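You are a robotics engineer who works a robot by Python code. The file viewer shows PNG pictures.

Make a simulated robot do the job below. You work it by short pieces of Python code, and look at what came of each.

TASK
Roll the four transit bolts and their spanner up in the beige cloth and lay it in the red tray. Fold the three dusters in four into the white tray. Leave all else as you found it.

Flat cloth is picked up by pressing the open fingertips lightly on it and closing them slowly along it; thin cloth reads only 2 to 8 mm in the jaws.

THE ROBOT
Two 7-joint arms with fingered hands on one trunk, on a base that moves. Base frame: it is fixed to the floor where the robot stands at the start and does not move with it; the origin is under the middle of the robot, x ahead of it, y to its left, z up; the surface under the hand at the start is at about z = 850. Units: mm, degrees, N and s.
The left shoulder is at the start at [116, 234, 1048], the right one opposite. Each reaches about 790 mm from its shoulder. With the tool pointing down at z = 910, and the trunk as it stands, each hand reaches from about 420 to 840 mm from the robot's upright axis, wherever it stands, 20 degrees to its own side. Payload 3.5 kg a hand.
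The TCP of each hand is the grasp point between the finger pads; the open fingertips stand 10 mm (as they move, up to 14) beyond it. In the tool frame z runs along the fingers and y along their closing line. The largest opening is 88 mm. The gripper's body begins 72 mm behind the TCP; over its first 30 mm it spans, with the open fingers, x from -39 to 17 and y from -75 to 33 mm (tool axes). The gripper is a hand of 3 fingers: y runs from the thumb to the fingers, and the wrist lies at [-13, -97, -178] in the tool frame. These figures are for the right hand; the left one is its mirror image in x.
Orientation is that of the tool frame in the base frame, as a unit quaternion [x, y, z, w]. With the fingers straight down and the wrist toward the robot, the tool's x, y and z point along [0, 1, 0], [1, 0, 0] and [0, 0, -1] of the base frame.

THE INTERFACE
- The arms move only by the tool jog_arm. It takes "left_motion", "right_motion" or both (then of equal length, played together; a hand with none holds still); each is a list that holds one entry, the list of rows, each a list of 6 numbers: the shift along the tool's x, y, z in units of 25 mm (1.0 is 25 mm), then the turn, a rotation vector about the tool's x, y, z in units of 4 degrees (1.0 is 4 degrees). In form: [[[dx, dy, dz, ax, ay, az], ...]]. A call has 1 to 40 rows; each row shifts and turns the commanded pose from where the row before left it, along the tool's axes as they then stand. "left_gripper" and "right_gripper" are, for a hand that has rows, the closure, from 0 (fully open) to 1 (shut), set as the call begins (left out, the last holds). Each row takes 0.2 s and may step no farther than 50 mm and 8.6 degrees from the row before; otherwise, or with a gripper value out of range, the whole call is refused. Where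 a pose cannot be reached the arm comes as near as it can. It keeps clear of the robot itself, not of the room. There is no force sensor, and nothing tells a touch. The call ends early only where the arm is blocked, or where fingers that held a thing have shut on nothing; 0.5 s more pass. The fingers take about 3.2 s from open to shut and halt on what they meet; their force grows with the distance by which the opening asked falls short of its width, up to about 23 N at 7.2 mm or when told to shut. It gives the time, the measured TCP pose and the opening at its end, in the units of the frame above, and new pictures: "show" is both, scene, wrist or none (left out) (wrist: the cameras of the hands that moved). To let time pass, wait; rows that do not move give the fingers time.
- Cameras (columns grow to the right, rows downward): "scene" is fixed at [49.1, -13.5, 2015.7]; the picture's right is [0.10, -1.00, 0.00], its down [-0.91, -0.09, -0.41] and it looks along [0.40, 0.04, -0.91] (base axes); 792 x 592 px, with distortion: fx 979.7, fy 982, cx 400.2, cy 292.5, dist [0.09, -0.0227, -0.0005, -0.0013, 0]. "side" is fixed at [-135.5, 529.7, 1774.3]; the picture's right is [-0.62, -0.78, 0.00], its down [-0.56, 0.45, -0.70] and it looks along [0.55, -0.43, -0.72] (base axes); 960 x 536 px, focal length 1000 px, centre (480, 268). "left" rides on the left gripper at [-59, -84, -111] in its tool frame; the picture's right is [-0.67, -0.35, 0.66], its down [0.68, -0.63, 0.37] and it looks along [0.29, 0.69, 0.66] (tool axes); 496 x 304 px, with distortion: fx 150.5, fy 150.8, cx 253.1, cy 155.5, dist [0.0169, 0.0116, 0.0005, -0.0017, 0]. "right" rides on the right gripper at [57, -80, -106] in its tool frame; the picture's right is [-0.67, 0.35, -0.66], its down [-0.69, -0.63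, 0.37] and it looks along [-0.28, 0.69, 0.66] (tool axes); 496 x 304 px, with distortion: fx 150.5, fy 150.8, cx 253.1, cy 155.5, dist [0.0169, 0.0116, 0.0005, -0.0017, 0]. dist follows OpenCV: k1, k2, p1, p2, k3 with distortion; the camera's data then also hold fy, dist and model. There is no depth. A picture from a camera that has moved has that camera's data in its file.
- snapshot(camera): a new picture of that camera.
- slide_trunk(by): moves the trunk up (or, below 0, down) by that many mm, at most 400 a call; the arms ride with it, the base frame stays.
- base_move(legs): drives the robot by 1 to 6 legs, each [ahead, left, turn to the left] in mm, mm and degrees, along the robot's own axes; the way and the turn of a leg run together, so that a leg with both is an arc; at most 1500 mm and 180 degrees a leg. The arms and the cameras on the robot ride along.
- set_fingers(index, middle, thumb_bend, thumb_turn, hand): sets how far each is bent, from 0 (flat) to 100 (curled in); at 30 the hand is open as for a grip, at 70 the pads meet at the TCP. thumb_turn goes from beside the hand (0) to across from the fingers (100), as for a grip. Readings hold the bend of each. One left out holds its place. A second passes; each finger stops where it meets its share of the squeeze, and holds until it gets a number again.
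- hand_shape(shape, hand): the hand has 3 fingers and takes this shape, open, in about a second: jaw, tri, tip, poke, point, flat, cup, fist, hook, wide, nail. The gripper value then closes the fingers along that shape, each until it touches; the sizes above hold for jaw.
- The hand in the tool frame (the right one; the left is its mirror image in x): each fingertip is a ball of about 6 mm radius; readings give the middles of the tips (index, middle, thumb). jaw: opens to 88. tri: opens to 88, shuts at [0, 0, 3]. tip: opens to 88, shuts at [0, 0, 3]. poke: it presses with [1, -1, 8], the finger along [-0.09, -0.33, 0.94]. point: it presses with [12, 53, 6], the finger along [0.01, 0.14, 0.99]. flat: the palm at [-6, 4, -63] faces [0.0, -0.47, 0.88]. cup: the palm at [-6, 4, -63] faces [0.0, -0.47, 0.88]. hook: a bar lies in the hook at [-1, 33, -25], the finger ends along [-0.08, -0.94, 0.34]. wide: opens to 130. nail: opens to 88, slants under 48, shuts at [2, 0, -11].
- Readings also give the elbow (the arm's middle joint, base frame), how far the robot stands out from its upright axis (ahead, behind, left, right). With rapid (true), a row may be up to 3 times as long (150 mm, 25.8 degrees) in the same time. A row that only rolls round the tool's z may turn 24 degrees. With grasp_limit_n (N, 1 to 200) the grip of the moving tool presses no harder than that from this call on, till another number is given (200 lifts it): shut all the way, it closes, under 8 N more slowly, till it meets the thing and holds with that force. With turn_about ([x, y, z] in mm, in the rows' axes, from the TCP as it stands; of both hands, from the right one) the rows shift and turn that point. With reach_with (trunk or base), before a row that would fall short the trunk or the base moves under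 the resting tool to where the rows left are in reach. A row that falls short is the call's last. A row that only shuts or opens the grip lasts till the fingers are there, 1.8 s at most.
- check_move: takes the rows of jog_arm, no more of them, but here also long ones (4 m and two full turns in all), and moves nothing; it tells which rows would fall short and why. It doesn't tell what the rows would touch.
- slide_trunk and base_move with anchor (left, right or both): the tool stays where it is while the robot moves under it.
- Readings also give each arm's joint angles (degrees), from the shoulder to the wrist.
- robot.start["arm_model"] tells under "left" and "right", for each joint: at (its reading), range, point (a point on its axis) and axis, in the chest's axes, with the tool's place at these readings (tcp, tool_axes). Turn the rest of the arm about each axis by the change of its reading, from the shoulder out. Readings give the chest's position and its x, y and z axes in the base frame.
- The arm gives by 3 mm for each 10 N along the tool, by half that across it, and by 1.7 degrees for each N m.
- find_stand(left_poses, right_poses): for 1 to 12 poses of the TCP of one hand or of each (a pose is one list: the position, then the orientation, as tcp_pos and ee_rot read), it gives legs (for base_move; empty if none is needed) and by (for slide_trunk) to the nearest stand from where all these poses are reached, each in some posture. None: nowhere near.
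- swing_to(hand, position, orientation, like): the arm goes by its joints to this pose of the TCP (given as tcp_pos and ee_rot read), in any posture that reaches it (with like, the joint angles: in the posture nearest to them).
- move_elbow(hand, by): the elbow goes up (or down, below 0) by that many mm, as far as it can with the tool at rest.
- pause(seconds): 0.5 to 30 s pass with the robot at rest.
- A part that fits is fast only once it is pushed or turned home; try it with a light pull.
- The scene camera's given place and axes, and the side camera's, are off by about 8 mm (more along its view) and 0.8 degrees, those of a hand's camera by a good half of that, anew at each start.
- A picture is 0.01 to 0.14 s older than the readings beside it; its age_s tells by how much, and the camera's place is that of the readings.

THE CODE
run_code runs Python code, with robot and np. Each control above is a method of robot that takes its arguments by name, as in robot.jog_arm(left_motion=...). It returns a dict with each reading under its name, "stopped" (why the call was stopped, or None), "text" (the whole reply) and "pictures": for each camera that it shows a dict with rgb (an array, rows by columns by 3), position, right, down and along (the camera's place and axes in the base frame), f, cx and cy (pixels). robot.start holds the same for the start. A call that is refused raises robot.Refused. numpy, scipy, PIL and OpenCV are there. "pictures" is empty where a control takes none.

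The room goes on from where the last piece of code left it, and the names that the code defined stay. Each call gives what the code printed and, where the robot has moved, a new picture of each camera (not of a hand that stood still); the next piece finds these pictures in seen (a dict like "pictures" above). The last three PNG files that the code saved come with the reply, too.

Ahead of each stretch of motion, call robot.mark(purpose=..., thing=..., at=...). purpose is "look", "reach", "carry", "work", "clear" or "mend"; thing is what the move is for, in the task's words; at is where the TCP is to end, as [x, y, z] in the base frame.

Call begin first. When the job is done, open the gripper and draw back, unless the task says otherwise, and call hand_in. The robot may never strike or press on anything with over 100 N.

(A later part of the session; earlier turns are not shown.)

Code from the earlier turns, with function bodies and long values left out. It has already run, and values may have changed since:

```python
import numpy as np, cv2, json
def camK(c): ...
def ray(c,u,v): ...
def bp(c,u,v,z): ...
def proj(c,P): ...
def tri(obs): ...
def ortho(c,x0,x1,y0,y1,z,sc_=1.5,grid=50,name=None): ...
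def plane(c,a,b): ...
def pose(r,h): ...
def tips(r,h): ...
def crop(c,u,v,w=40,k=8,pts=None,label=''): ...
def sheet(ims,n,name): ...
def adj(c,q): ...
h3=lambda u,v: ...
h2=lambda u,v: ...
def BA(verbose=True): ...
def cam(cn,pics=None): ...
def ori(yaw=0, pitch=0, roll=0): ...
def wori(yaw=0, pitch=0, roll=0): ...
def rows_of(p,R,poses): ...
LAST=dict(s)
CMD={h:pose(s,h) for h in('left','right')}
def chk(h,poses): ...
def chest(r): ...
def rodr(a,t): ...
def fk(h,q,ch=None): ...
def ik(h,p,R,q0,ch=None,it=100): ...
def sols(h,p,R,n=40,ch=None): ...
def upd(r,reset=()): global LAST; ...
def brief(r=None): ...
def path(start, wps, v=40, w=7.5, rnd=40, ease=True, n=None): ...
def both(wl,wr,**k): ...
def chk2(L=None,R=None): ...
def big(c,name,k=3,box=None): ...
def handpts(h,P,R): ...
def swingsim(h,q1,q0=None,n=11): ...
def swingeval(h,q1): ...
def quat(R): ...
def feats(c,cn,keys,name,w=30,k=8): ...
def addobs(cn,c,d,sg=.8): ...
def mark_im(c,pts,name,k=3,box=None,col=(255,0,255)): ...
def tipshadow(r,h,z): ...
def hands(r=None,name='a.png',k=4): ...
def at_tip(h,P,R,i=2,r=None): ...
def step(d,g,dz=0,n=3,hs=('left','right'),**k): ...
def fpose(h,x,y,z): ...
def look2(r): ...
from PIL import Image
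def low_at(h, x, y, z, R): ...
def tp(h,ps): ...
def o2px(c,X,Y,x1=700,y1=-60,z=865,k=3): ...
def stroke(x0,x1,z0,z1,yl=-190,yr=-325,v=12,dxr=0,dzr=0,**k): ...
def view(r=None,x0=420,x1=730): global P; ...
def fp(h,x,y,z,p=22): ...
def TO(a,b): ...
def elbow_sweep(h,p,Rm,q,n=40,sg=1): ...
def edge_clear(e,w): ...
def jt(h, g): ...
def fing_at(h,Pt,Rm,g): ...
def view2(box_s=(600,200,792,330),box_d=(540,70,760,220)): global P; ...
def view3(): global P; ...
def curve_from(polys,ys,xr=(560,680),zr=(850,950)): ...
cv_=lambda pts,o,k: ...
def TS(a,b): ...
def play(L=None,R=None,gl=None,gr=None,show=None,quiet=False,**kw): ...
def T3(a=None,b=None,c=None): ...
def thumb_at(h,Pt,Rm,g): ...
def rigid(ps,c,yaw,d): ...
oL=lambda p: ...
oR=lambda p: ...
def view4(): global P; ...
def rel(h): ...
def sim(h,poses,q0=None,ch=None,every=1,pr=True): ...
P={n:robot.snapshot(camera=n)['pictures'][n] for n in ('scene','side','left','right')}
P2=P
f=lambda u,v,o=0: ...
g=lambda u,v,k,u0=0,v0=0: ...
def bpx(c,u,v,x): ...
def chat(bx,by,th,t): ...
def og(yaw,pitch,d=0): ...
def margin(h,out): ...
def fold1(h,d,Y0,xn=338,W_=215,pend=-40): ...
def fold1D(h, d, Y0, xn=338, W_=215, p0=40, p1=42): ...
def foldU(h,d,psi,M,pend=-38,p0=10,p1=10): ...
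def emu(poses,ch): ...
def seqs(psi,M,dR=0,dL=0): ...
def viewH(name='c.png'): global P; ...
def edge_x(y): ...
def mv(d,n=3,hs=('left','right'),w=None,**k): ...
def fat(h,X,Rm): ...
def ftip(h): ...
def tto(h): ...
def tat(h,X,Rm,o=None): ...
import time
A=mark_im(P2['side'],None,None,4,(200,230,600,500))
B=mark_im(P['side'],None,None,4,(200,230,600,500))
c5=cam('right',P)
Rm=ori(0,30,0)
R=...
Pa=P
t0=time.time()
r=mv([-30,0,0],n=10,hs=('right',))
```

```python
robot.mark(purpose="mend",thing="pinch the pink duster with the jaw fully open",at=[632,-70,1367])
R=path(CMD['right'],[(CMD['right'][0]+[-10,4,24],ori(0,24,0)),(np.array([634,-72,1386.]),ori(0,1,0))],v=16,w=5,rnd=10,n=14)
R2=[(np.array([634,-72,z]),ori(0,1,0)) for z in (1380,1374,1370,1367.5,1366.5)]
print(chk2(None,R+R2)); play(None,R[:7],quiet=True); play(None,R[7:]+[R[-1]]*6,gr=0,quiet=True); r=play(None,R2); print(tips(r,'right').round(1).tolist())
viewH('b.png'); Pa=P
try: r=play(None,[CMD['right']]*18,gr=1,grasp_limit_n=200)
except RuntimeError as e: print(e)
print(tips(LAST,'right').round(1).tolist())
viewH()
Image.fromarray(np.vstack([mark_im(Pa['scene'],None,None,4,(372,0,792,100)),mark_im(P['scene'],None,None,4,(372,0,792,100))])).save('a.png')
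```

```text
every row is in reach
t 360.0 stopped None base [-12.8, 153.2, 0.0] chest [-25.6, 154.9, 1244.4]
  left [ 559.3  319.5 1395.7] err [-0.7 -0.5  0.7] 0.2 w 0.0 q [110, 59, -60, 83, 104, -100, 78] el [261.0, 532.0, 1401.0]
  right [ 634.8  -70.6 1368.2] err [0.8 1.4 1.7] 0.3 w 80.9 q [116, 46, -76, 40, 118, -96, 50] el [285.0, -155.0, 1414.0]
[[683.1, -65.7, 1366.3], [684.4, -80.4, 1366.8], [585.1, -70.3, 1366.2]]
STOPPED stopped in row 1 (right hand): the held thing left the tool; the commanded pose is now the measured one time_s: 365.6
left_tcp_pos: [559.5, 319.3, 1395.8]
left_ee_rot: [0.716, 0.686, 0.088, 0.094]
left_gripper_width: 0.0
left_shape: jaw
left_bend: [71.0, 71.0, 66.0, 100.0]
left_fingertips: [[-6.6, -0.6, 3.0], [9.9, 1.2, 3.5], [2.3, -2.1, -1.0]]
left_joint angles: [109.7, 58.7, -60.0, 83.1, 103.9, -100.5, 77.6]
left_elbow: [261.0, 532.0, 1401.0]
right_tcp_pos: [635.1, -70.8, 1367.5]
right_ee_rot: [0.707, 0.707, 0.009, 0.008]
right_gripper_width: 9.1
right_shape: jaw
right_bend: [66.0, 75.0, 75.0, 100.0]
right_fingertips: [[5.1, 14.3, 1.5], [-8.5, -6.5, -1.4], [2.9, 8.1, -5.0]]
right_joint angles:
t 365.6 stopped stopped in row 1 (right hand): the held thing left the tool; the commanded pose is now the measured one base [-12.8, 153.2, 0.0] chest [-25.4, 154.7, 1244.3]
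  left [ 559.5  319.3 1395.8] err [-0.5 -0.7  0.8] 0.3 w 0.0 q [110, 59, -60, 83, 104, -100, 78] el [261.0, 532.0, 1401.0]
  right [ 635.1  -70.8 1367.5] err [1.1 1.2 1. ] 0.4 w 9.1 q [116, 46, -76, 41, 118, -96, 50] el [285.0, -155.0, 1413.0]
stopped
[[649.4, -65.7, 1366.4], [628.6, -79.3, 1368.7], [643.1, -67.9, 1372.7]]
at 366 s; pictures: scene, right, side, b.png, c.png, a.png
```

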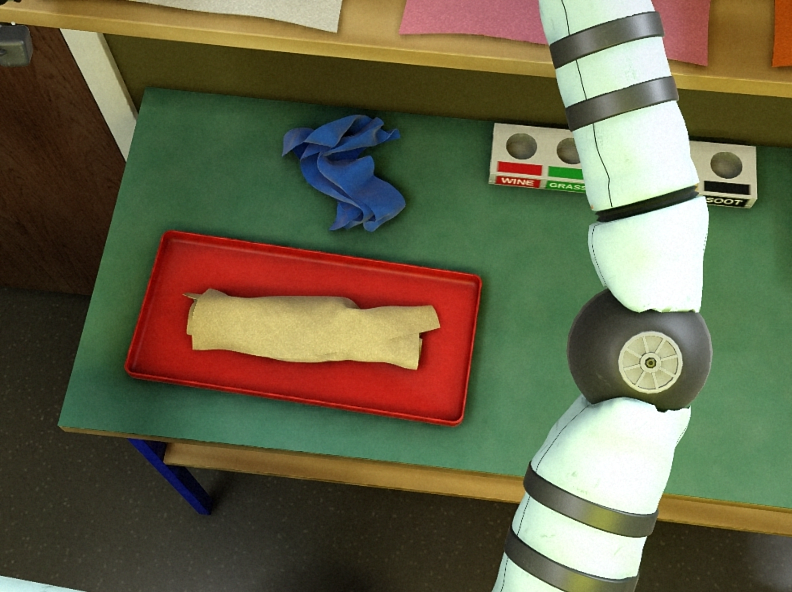

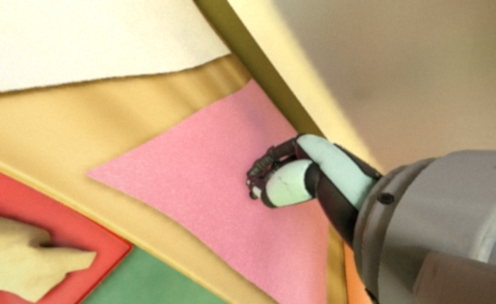

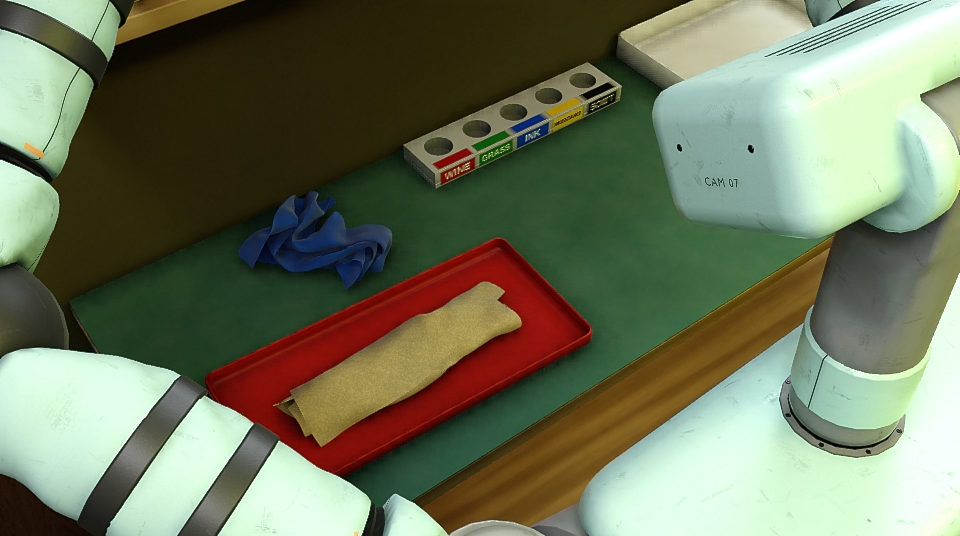

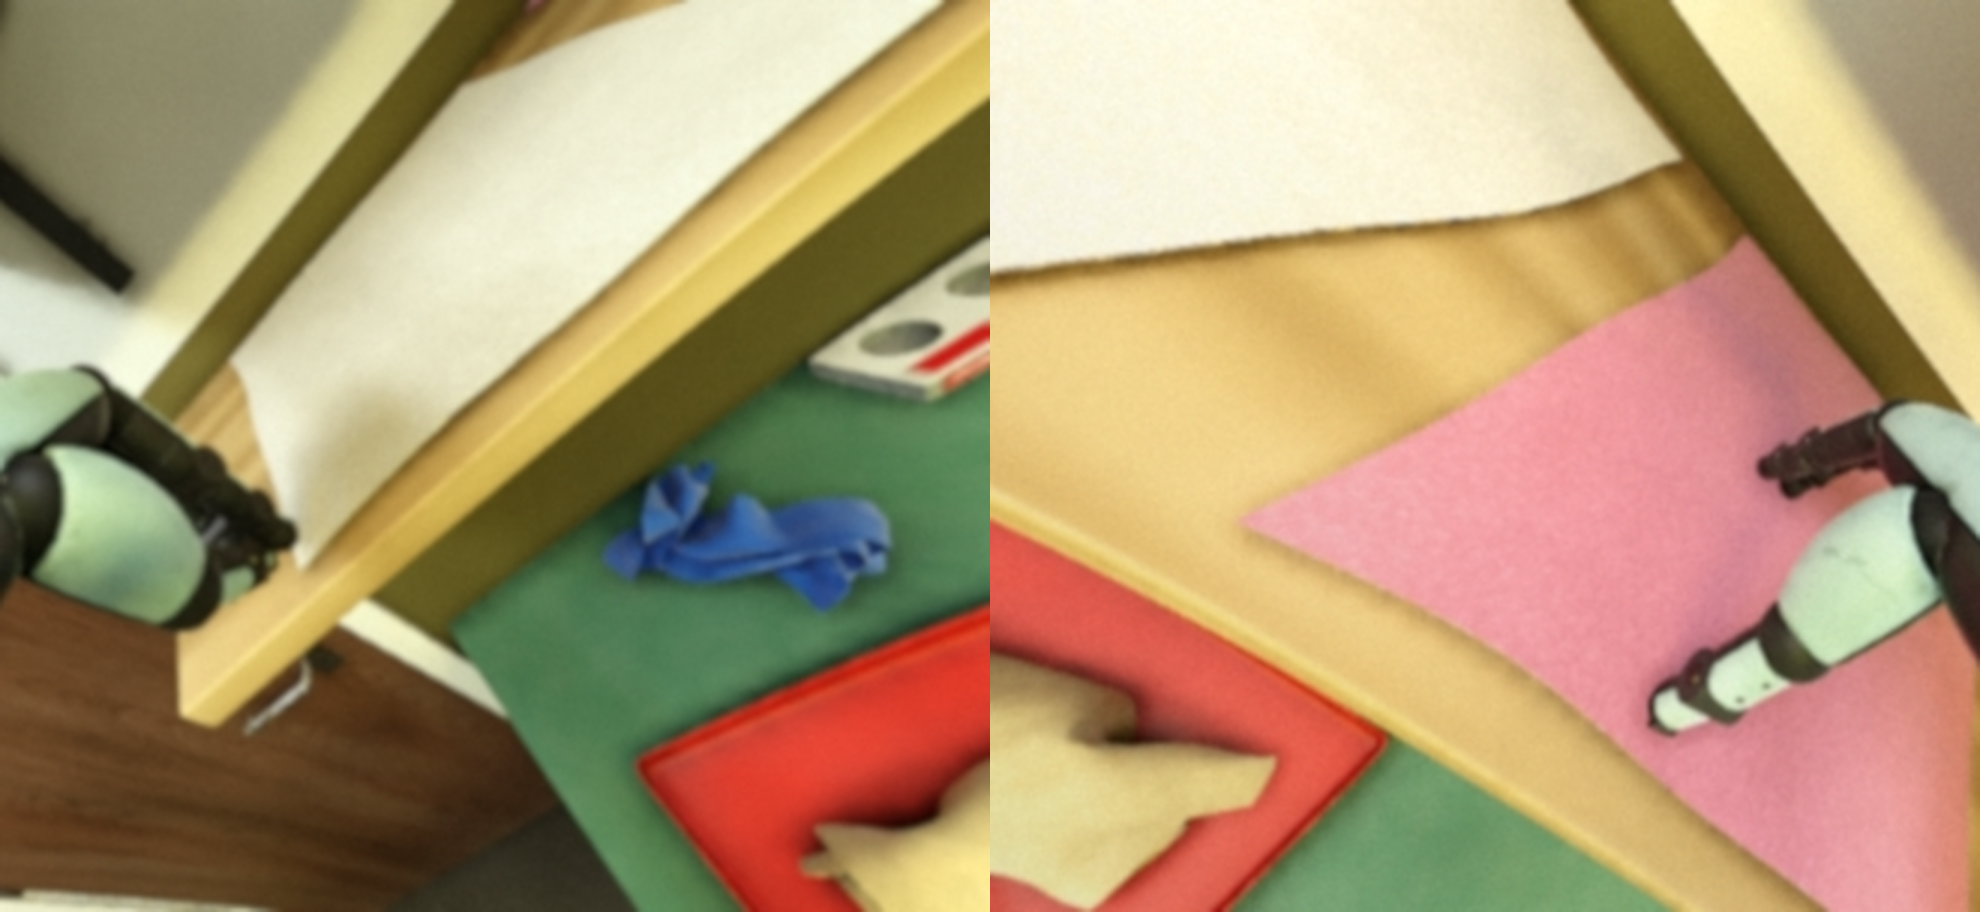

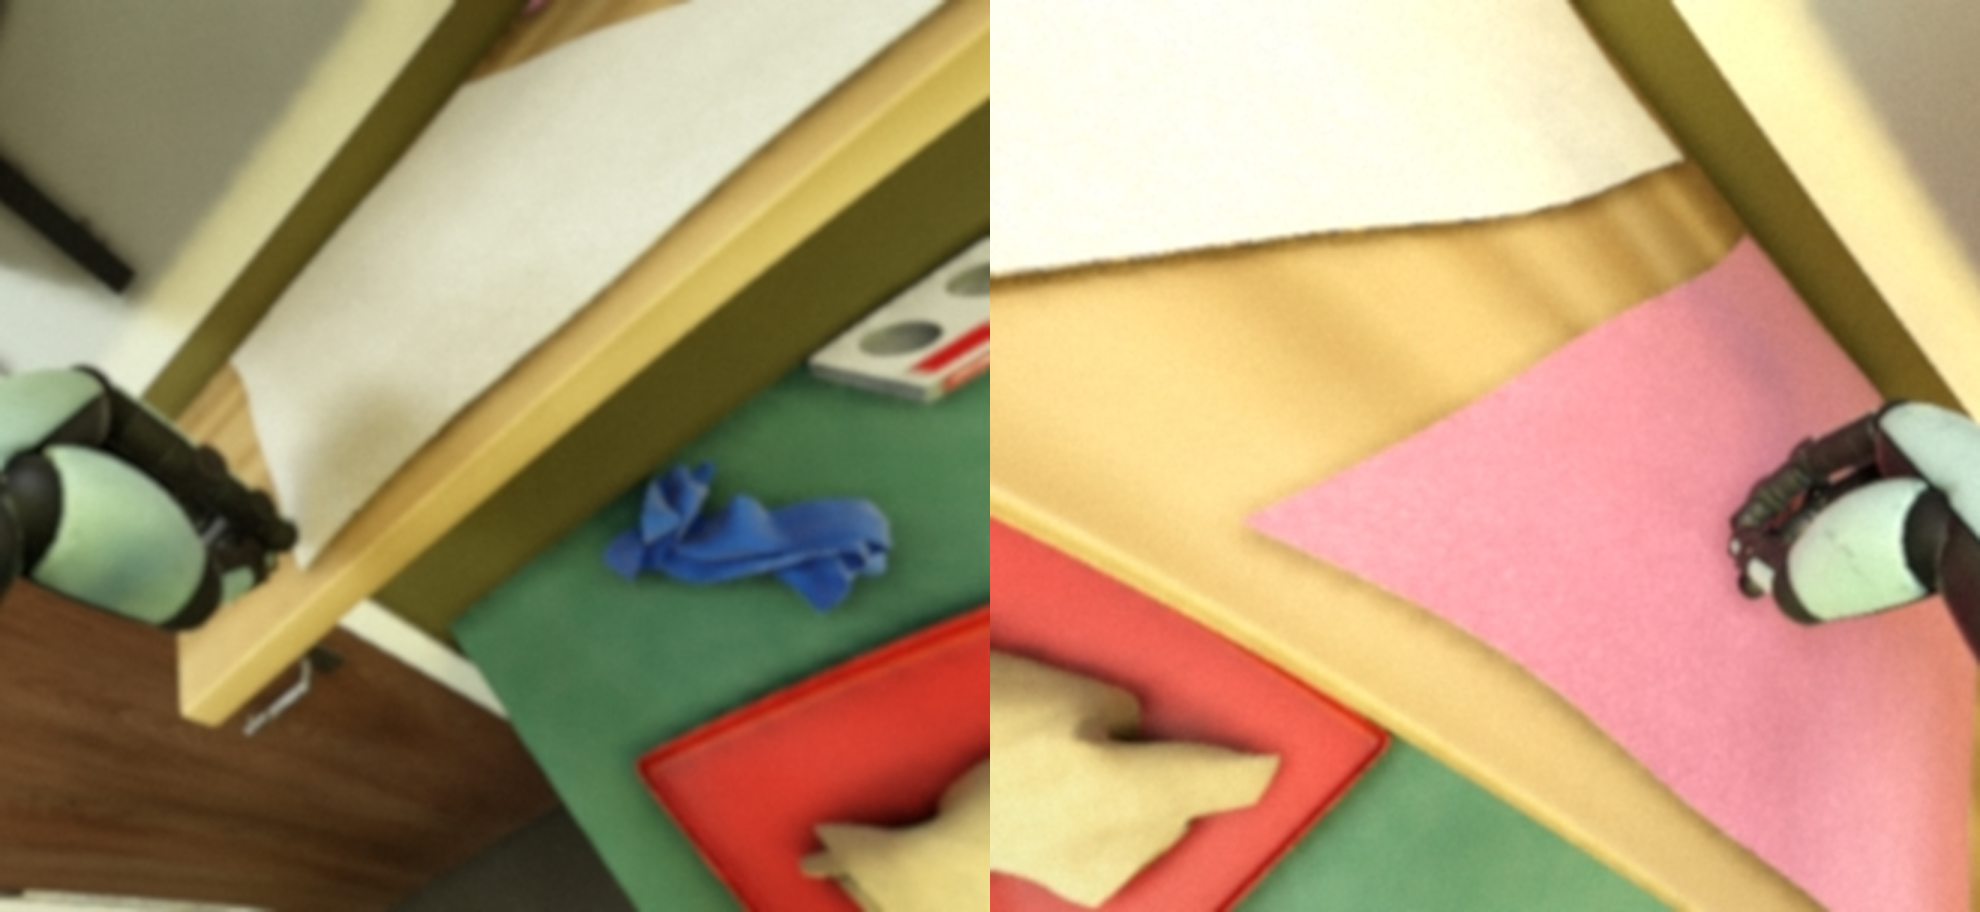

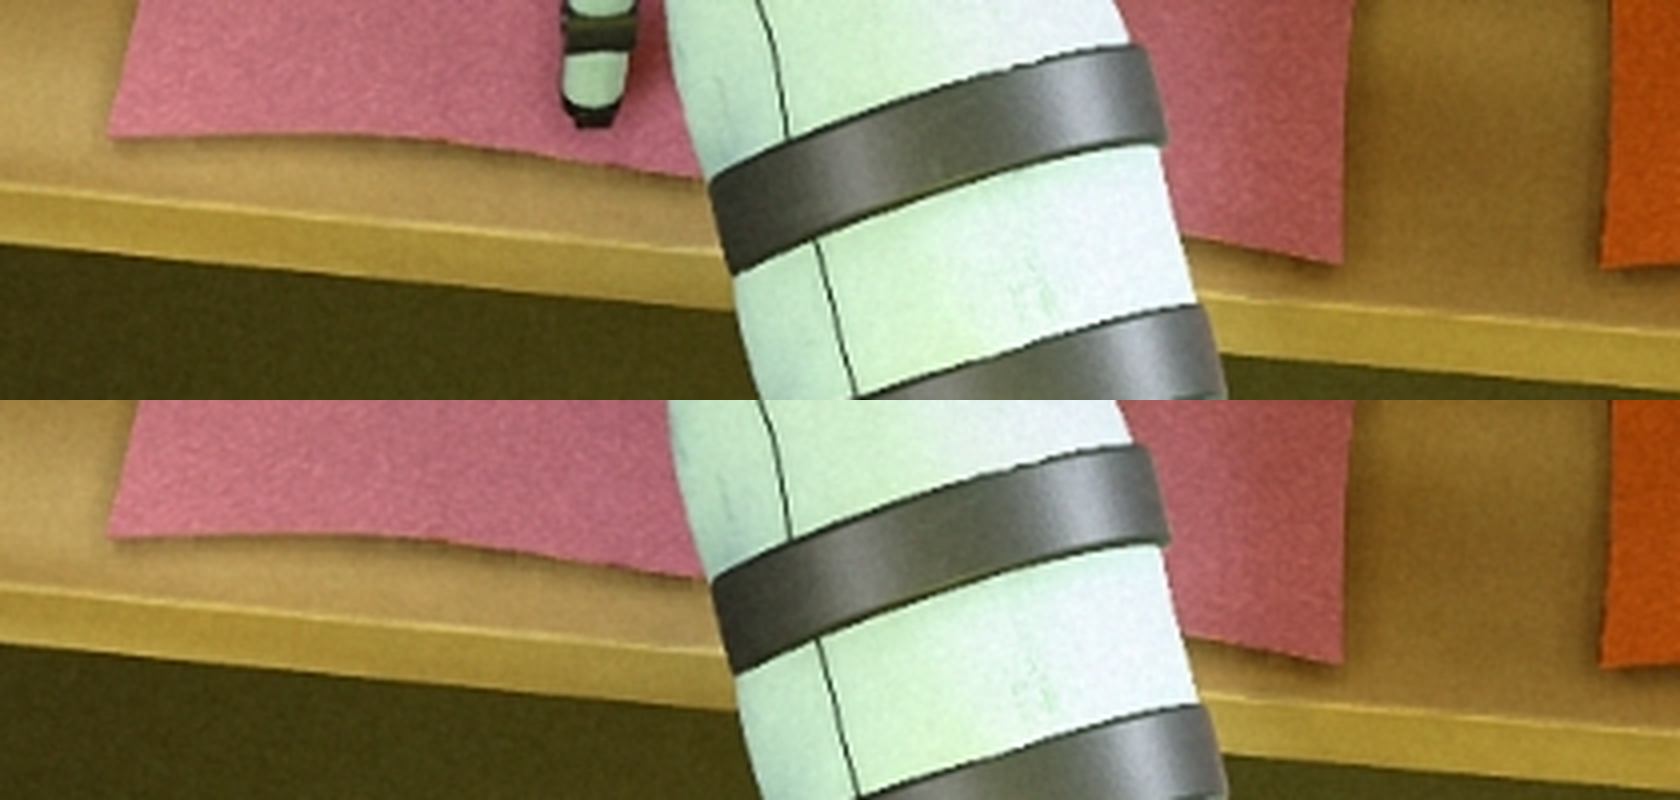

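```python
from PIL import Image
P={}
for n in ('scene','side','left','right'):
    r=robot.snapshot(camera=n)
    P[n]=r['pictures'][n]
Image.fromarray(P['scene']['rgb']).resize((1584,1184),Image.LANCZOS).save('a.png')
Image.fromarray(P['side']['rgb']).resize((1920,1072),Image.LANCZOS).save('b.png')
im=np.hstack([P['left']['rgb'],P['right']['rgb']])
Image.fromarray(im).resize((1984,608),Image.LANCZOS).save('c.png')
```

```text
at 366 s; pictures: a.png, b.png, c.png
```

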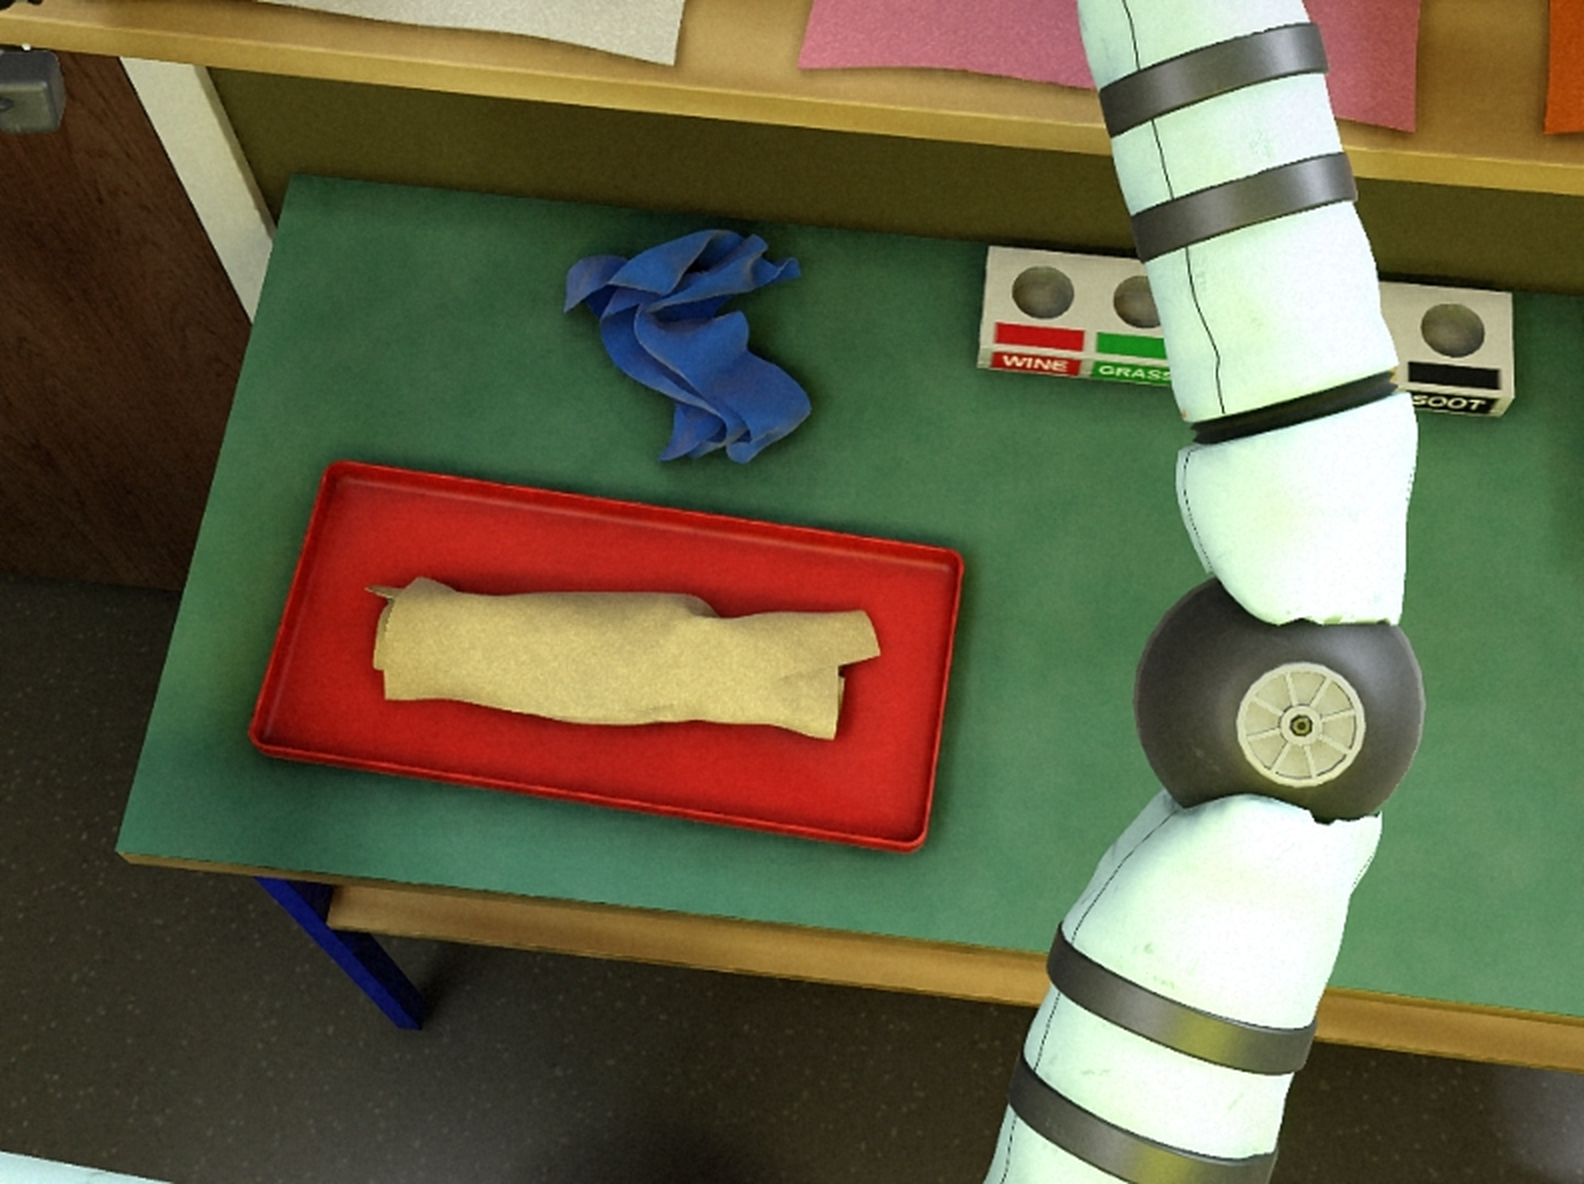

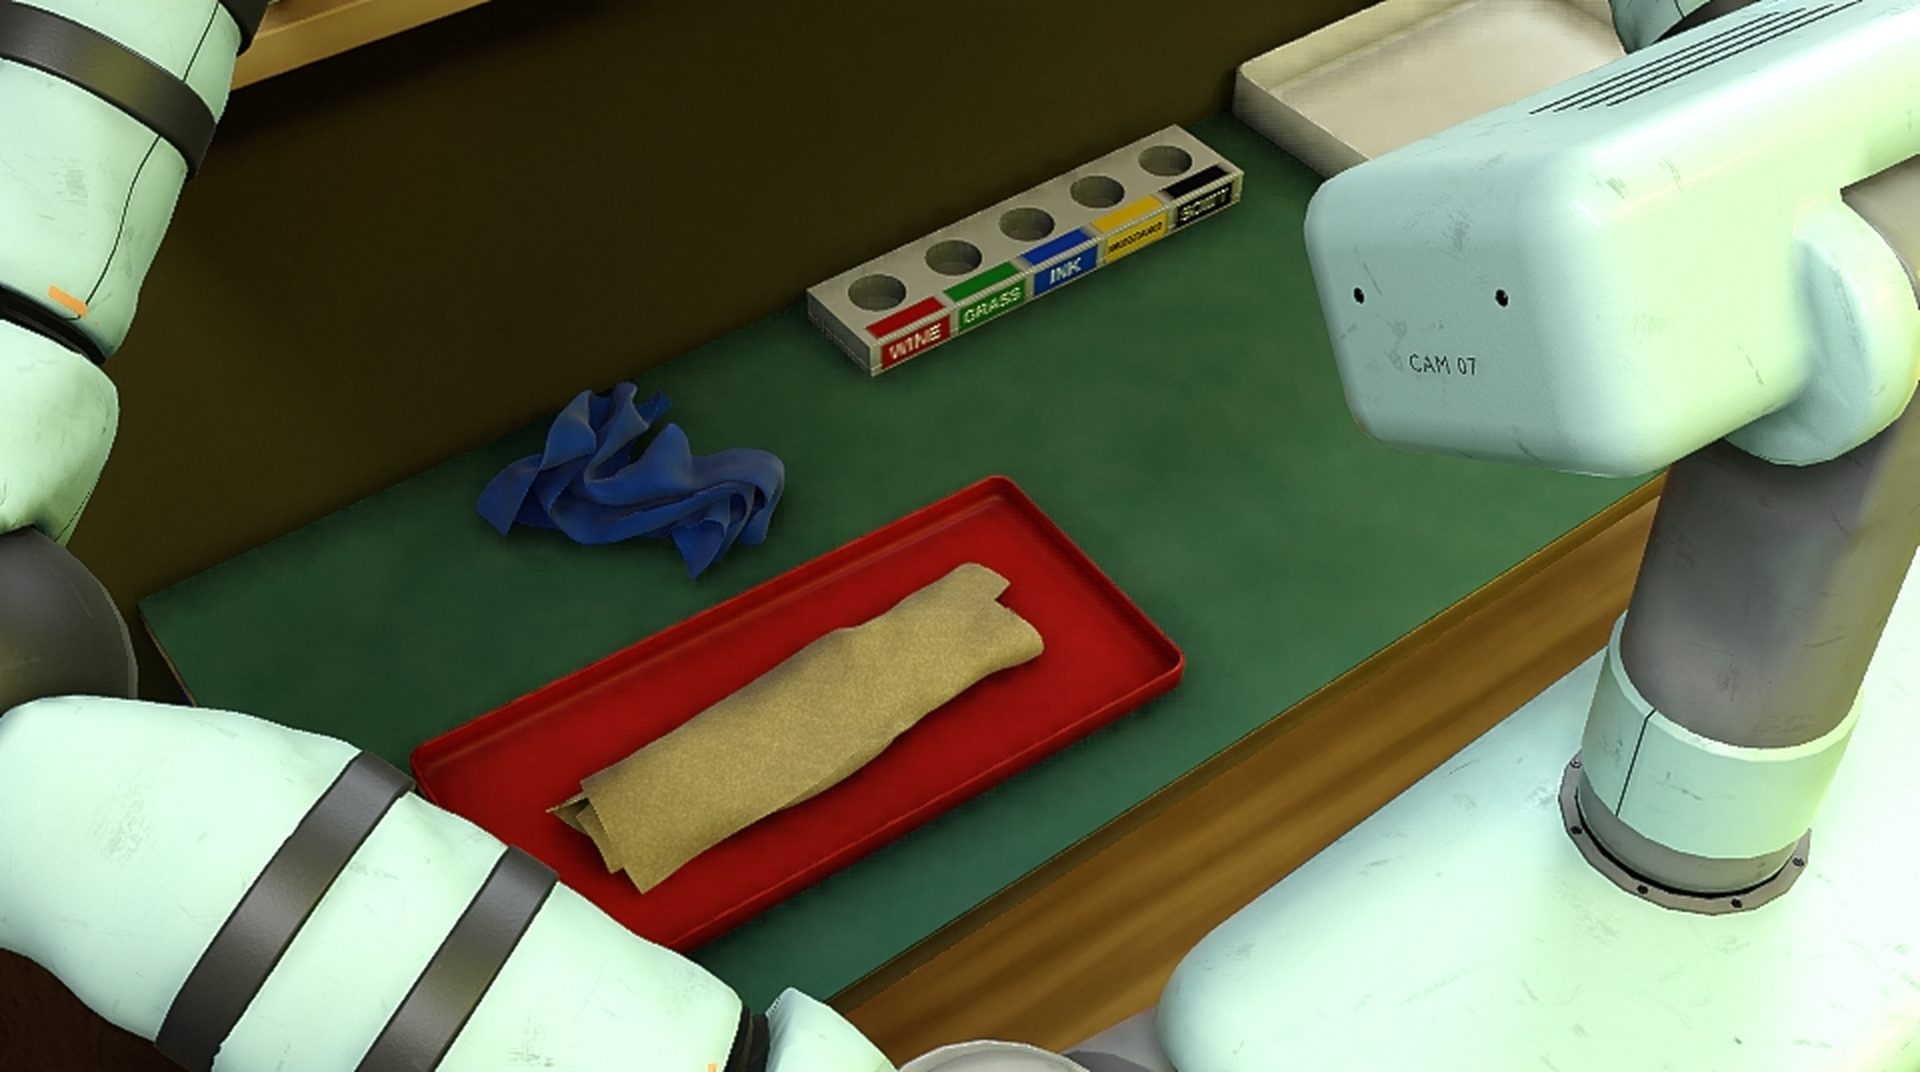

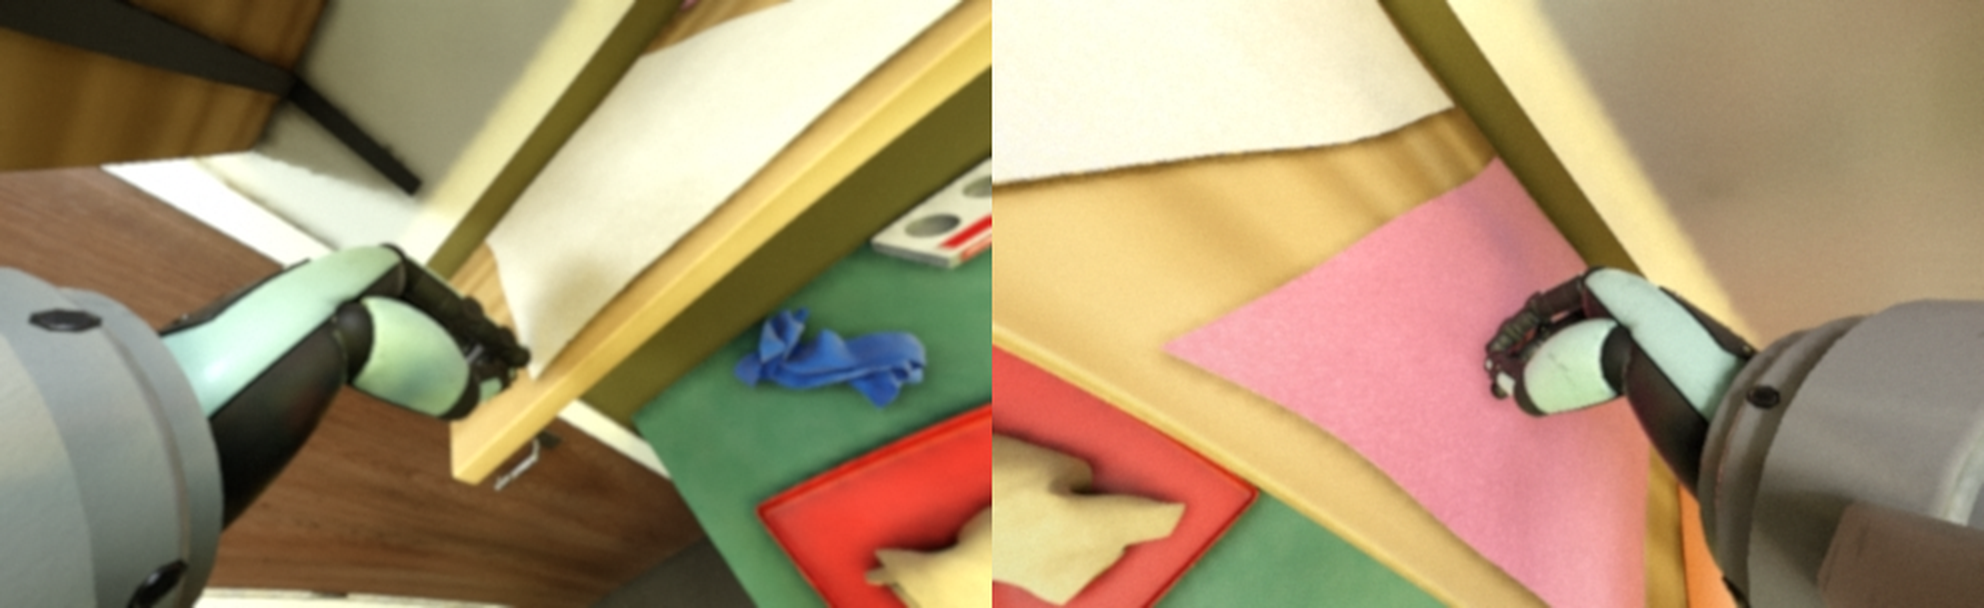

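```python
import inspect
robot.mark(purpose='mend',thing='pink duster',at=[615,-71,1400])
try:
    r=mv([-20,0,33],n=4,hs=('right',))
except RuntimeError as e: print(e)
brief(); print(LAST['right_gripper_width'],LAST['right_fingertips'])
viewH()
```

```text
STOPPED stopped in row 4 (right hand): the arm was blocked; the commanded pose is now the measured one time_s: 368.1
left_tcp_pos: [560.2, 319.0, 1395.4]
left_ee_rot: [0.716, 0.686, 0.088, 0.094]
left_gripper_width: 0.0
left_shape: jaw
left_bend: [71.0, 71.0, 66.0, 100.0]
left_fingertips: [[-6.4, -0.5, 1.2], [9.9, 1.2, 3.5], [1.3, -3.2, -0.9]]
left_joint angles: [109.7, 58.7, -60.0, 83.2, 103.9, -100.5, 77.7]
left_elbow: [261.0, 532.0, 1401.0]
right_tcp_pos: [622.1, -71.8, 1373.0]
right_ee_rot: [0.707, 0.708, 0.003, 0.006]
right_gripper_width: 0.0
right_shape: jaw
right_bend: [68.0, 73.0, 72.0, 100.0]
right_fingertips: [[0.8, 7.9, 2.9], [-10.5, -1.6, 1.2], [-0.5, 4.3, -2.4]]
right_joint angles:
t 368.1 stopped stopped in row 4 (right hand): the arm was blocked; the commanded pose is now the measured one base [-12.7, 153.2, 0.0] chest [-24.9, 154.4, 1244.3]
  left [ 560.2  319.  1395.4] err [ 0.2 -1.   0.4] 0.3 w 0.0 q [110, 59, -60, 83, 104, -100, 78] el [261.0, 532.0, 1401.0]
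  right [ 622.1  -71.8 1373. ] err [  7.   -1.  -27.5] 0.7 w 0.0 q [116, 49, -75, 46, 119, -99, 53] el [279.0, -167.0, 1417.0]
stopped
t 368.1 stopped stopped in row 4 (right hand): the arm was blocked; the commanded pose is now the measured one base [-12.7, 153.2, 0.0] chest [-24.9, 154.4, 1244.3]
  left [ 560.2  319.  1395.4] err [ 0.2 -1.   0.4] 0.3 w 0.0 q [110, 59, -60, 83, 104, -100, 78] el [261.0, 532.0, 1401.0]
  right [ 622.1  -71.8 1373. ] err [0. 0. 0.] 0.0 w 0.0 q [116, 49, -75, 46, 119, -99, 53] el [279.0, -167.0, 1417.0]
0.0 [[0.8, 7.9, 2.9], [-10.5, -1.6, 1.2], [-0.5, 4.3, -2.4]]
at 368 s; pictures: scene, right, side, c.png
```

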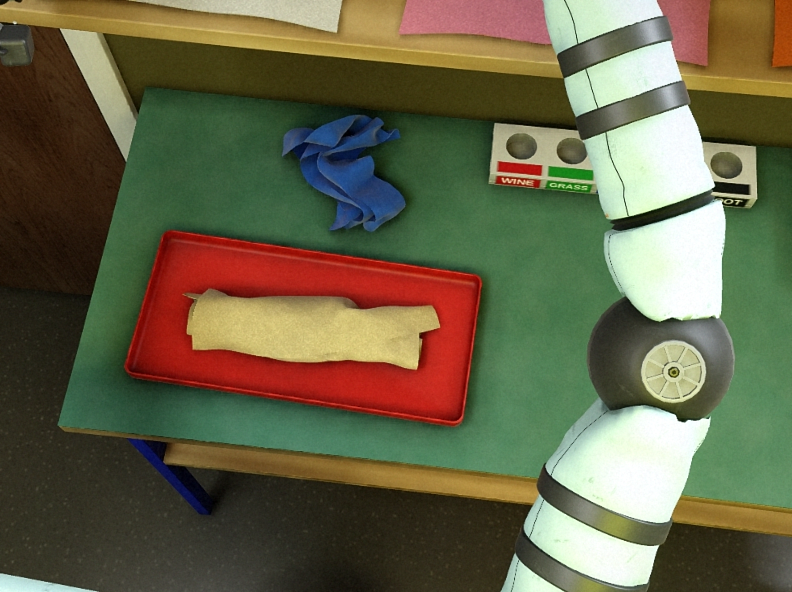

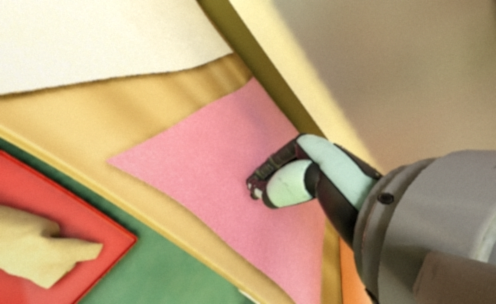

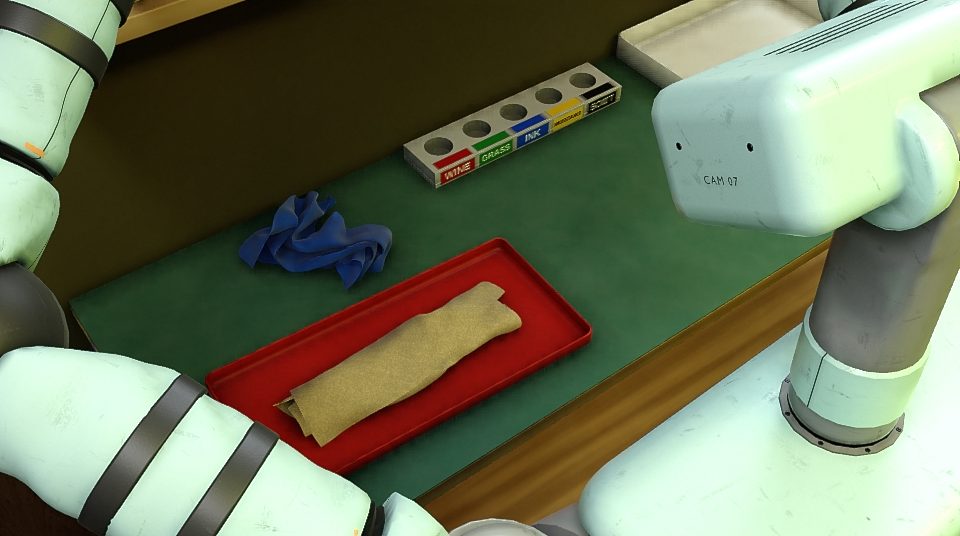

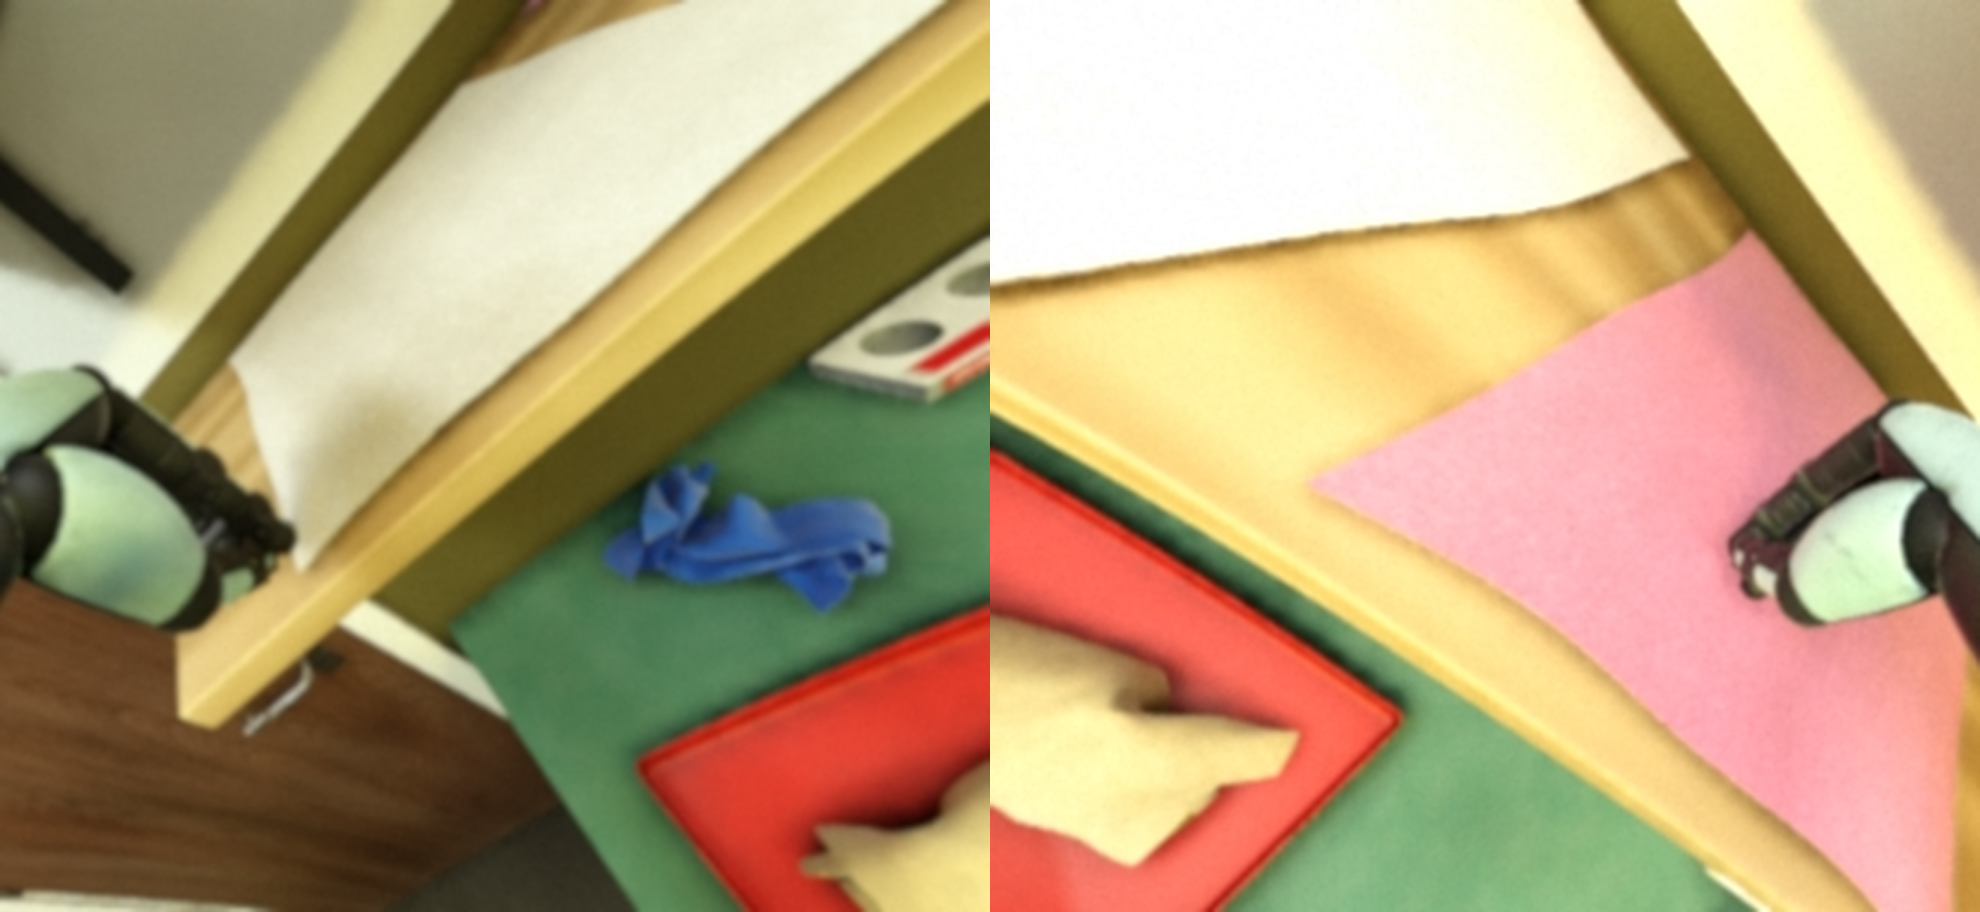

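```python
robot.mark(purpose='clear',thing='pink duster',at=[480,-72,1392])
L,R=both([((520,320,1398),ori(0,20)),((480,320,1400),ori(0,25))],[((560,-72,1378),ori(0,10)),((480,-72,1392),ori(0,25))],v=28)
print(chk2(L,R)[:600])
r=play(L,R,quiet=True); brief()
robot.mark(purpose='reach',thing='orange duster',at=[480,-560,1392])
r=robot.base_move(legs=[[0,-490,0]]); upd(r,reset=('left','right')); brief()
P={n:robot.snapshot(camera=n)['pictures'][n] for n in ('scene','side','left','right')}
Image.fromarray(P['right']['rgb']).resize((1488,912),Image.LANCZOS).save('a.png')
Image.fromarray(P['left']['rgb']).resize((1488,912),Image.LANCZOS).save('b.png')
```

```text
every row is in reach
t 370.8 stopped None base [-12.8, 153.2, 0.0] chest [-26.3, 154.6, 1244.2]
  left [ 479.1  320.7 1400.2] err [-0.9  0.7  0.2] 0.4 w 0.3 q [112, 71, -60, 110, 102, -104, 97] el [217.0, 579.0, 1410.0]
  right [ 479.5  -71.7 1391.9] err [-0.5  0.3 -0.1] 0.3 w 2.6 q [117, 83, -72, 112, 100, -89, 86] el [165.0, -307.0, 1413.0]
t 374.2 stopped None base [-15.2, -335.1, -0.1] chest [-26.1, -338.1, 1244.2]
  left [ 479.3 -172.4 1400.5] err [0. 0. 0.] 0.0 w 0.0 q [112, 71, -60, 110, 102, -104, 97] el [217.0, 88.0, 1410.0]
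  right [ 479.4 -564.9 1391.3] err [0. 0. 0.] 0.0 w 0.0 q [117, 83, -72, 113, 100, -89, 87] el [165.0, -799.0, 1413.0]
at 374 s; pictures: scene, right, left, side, a.png, b.png
```

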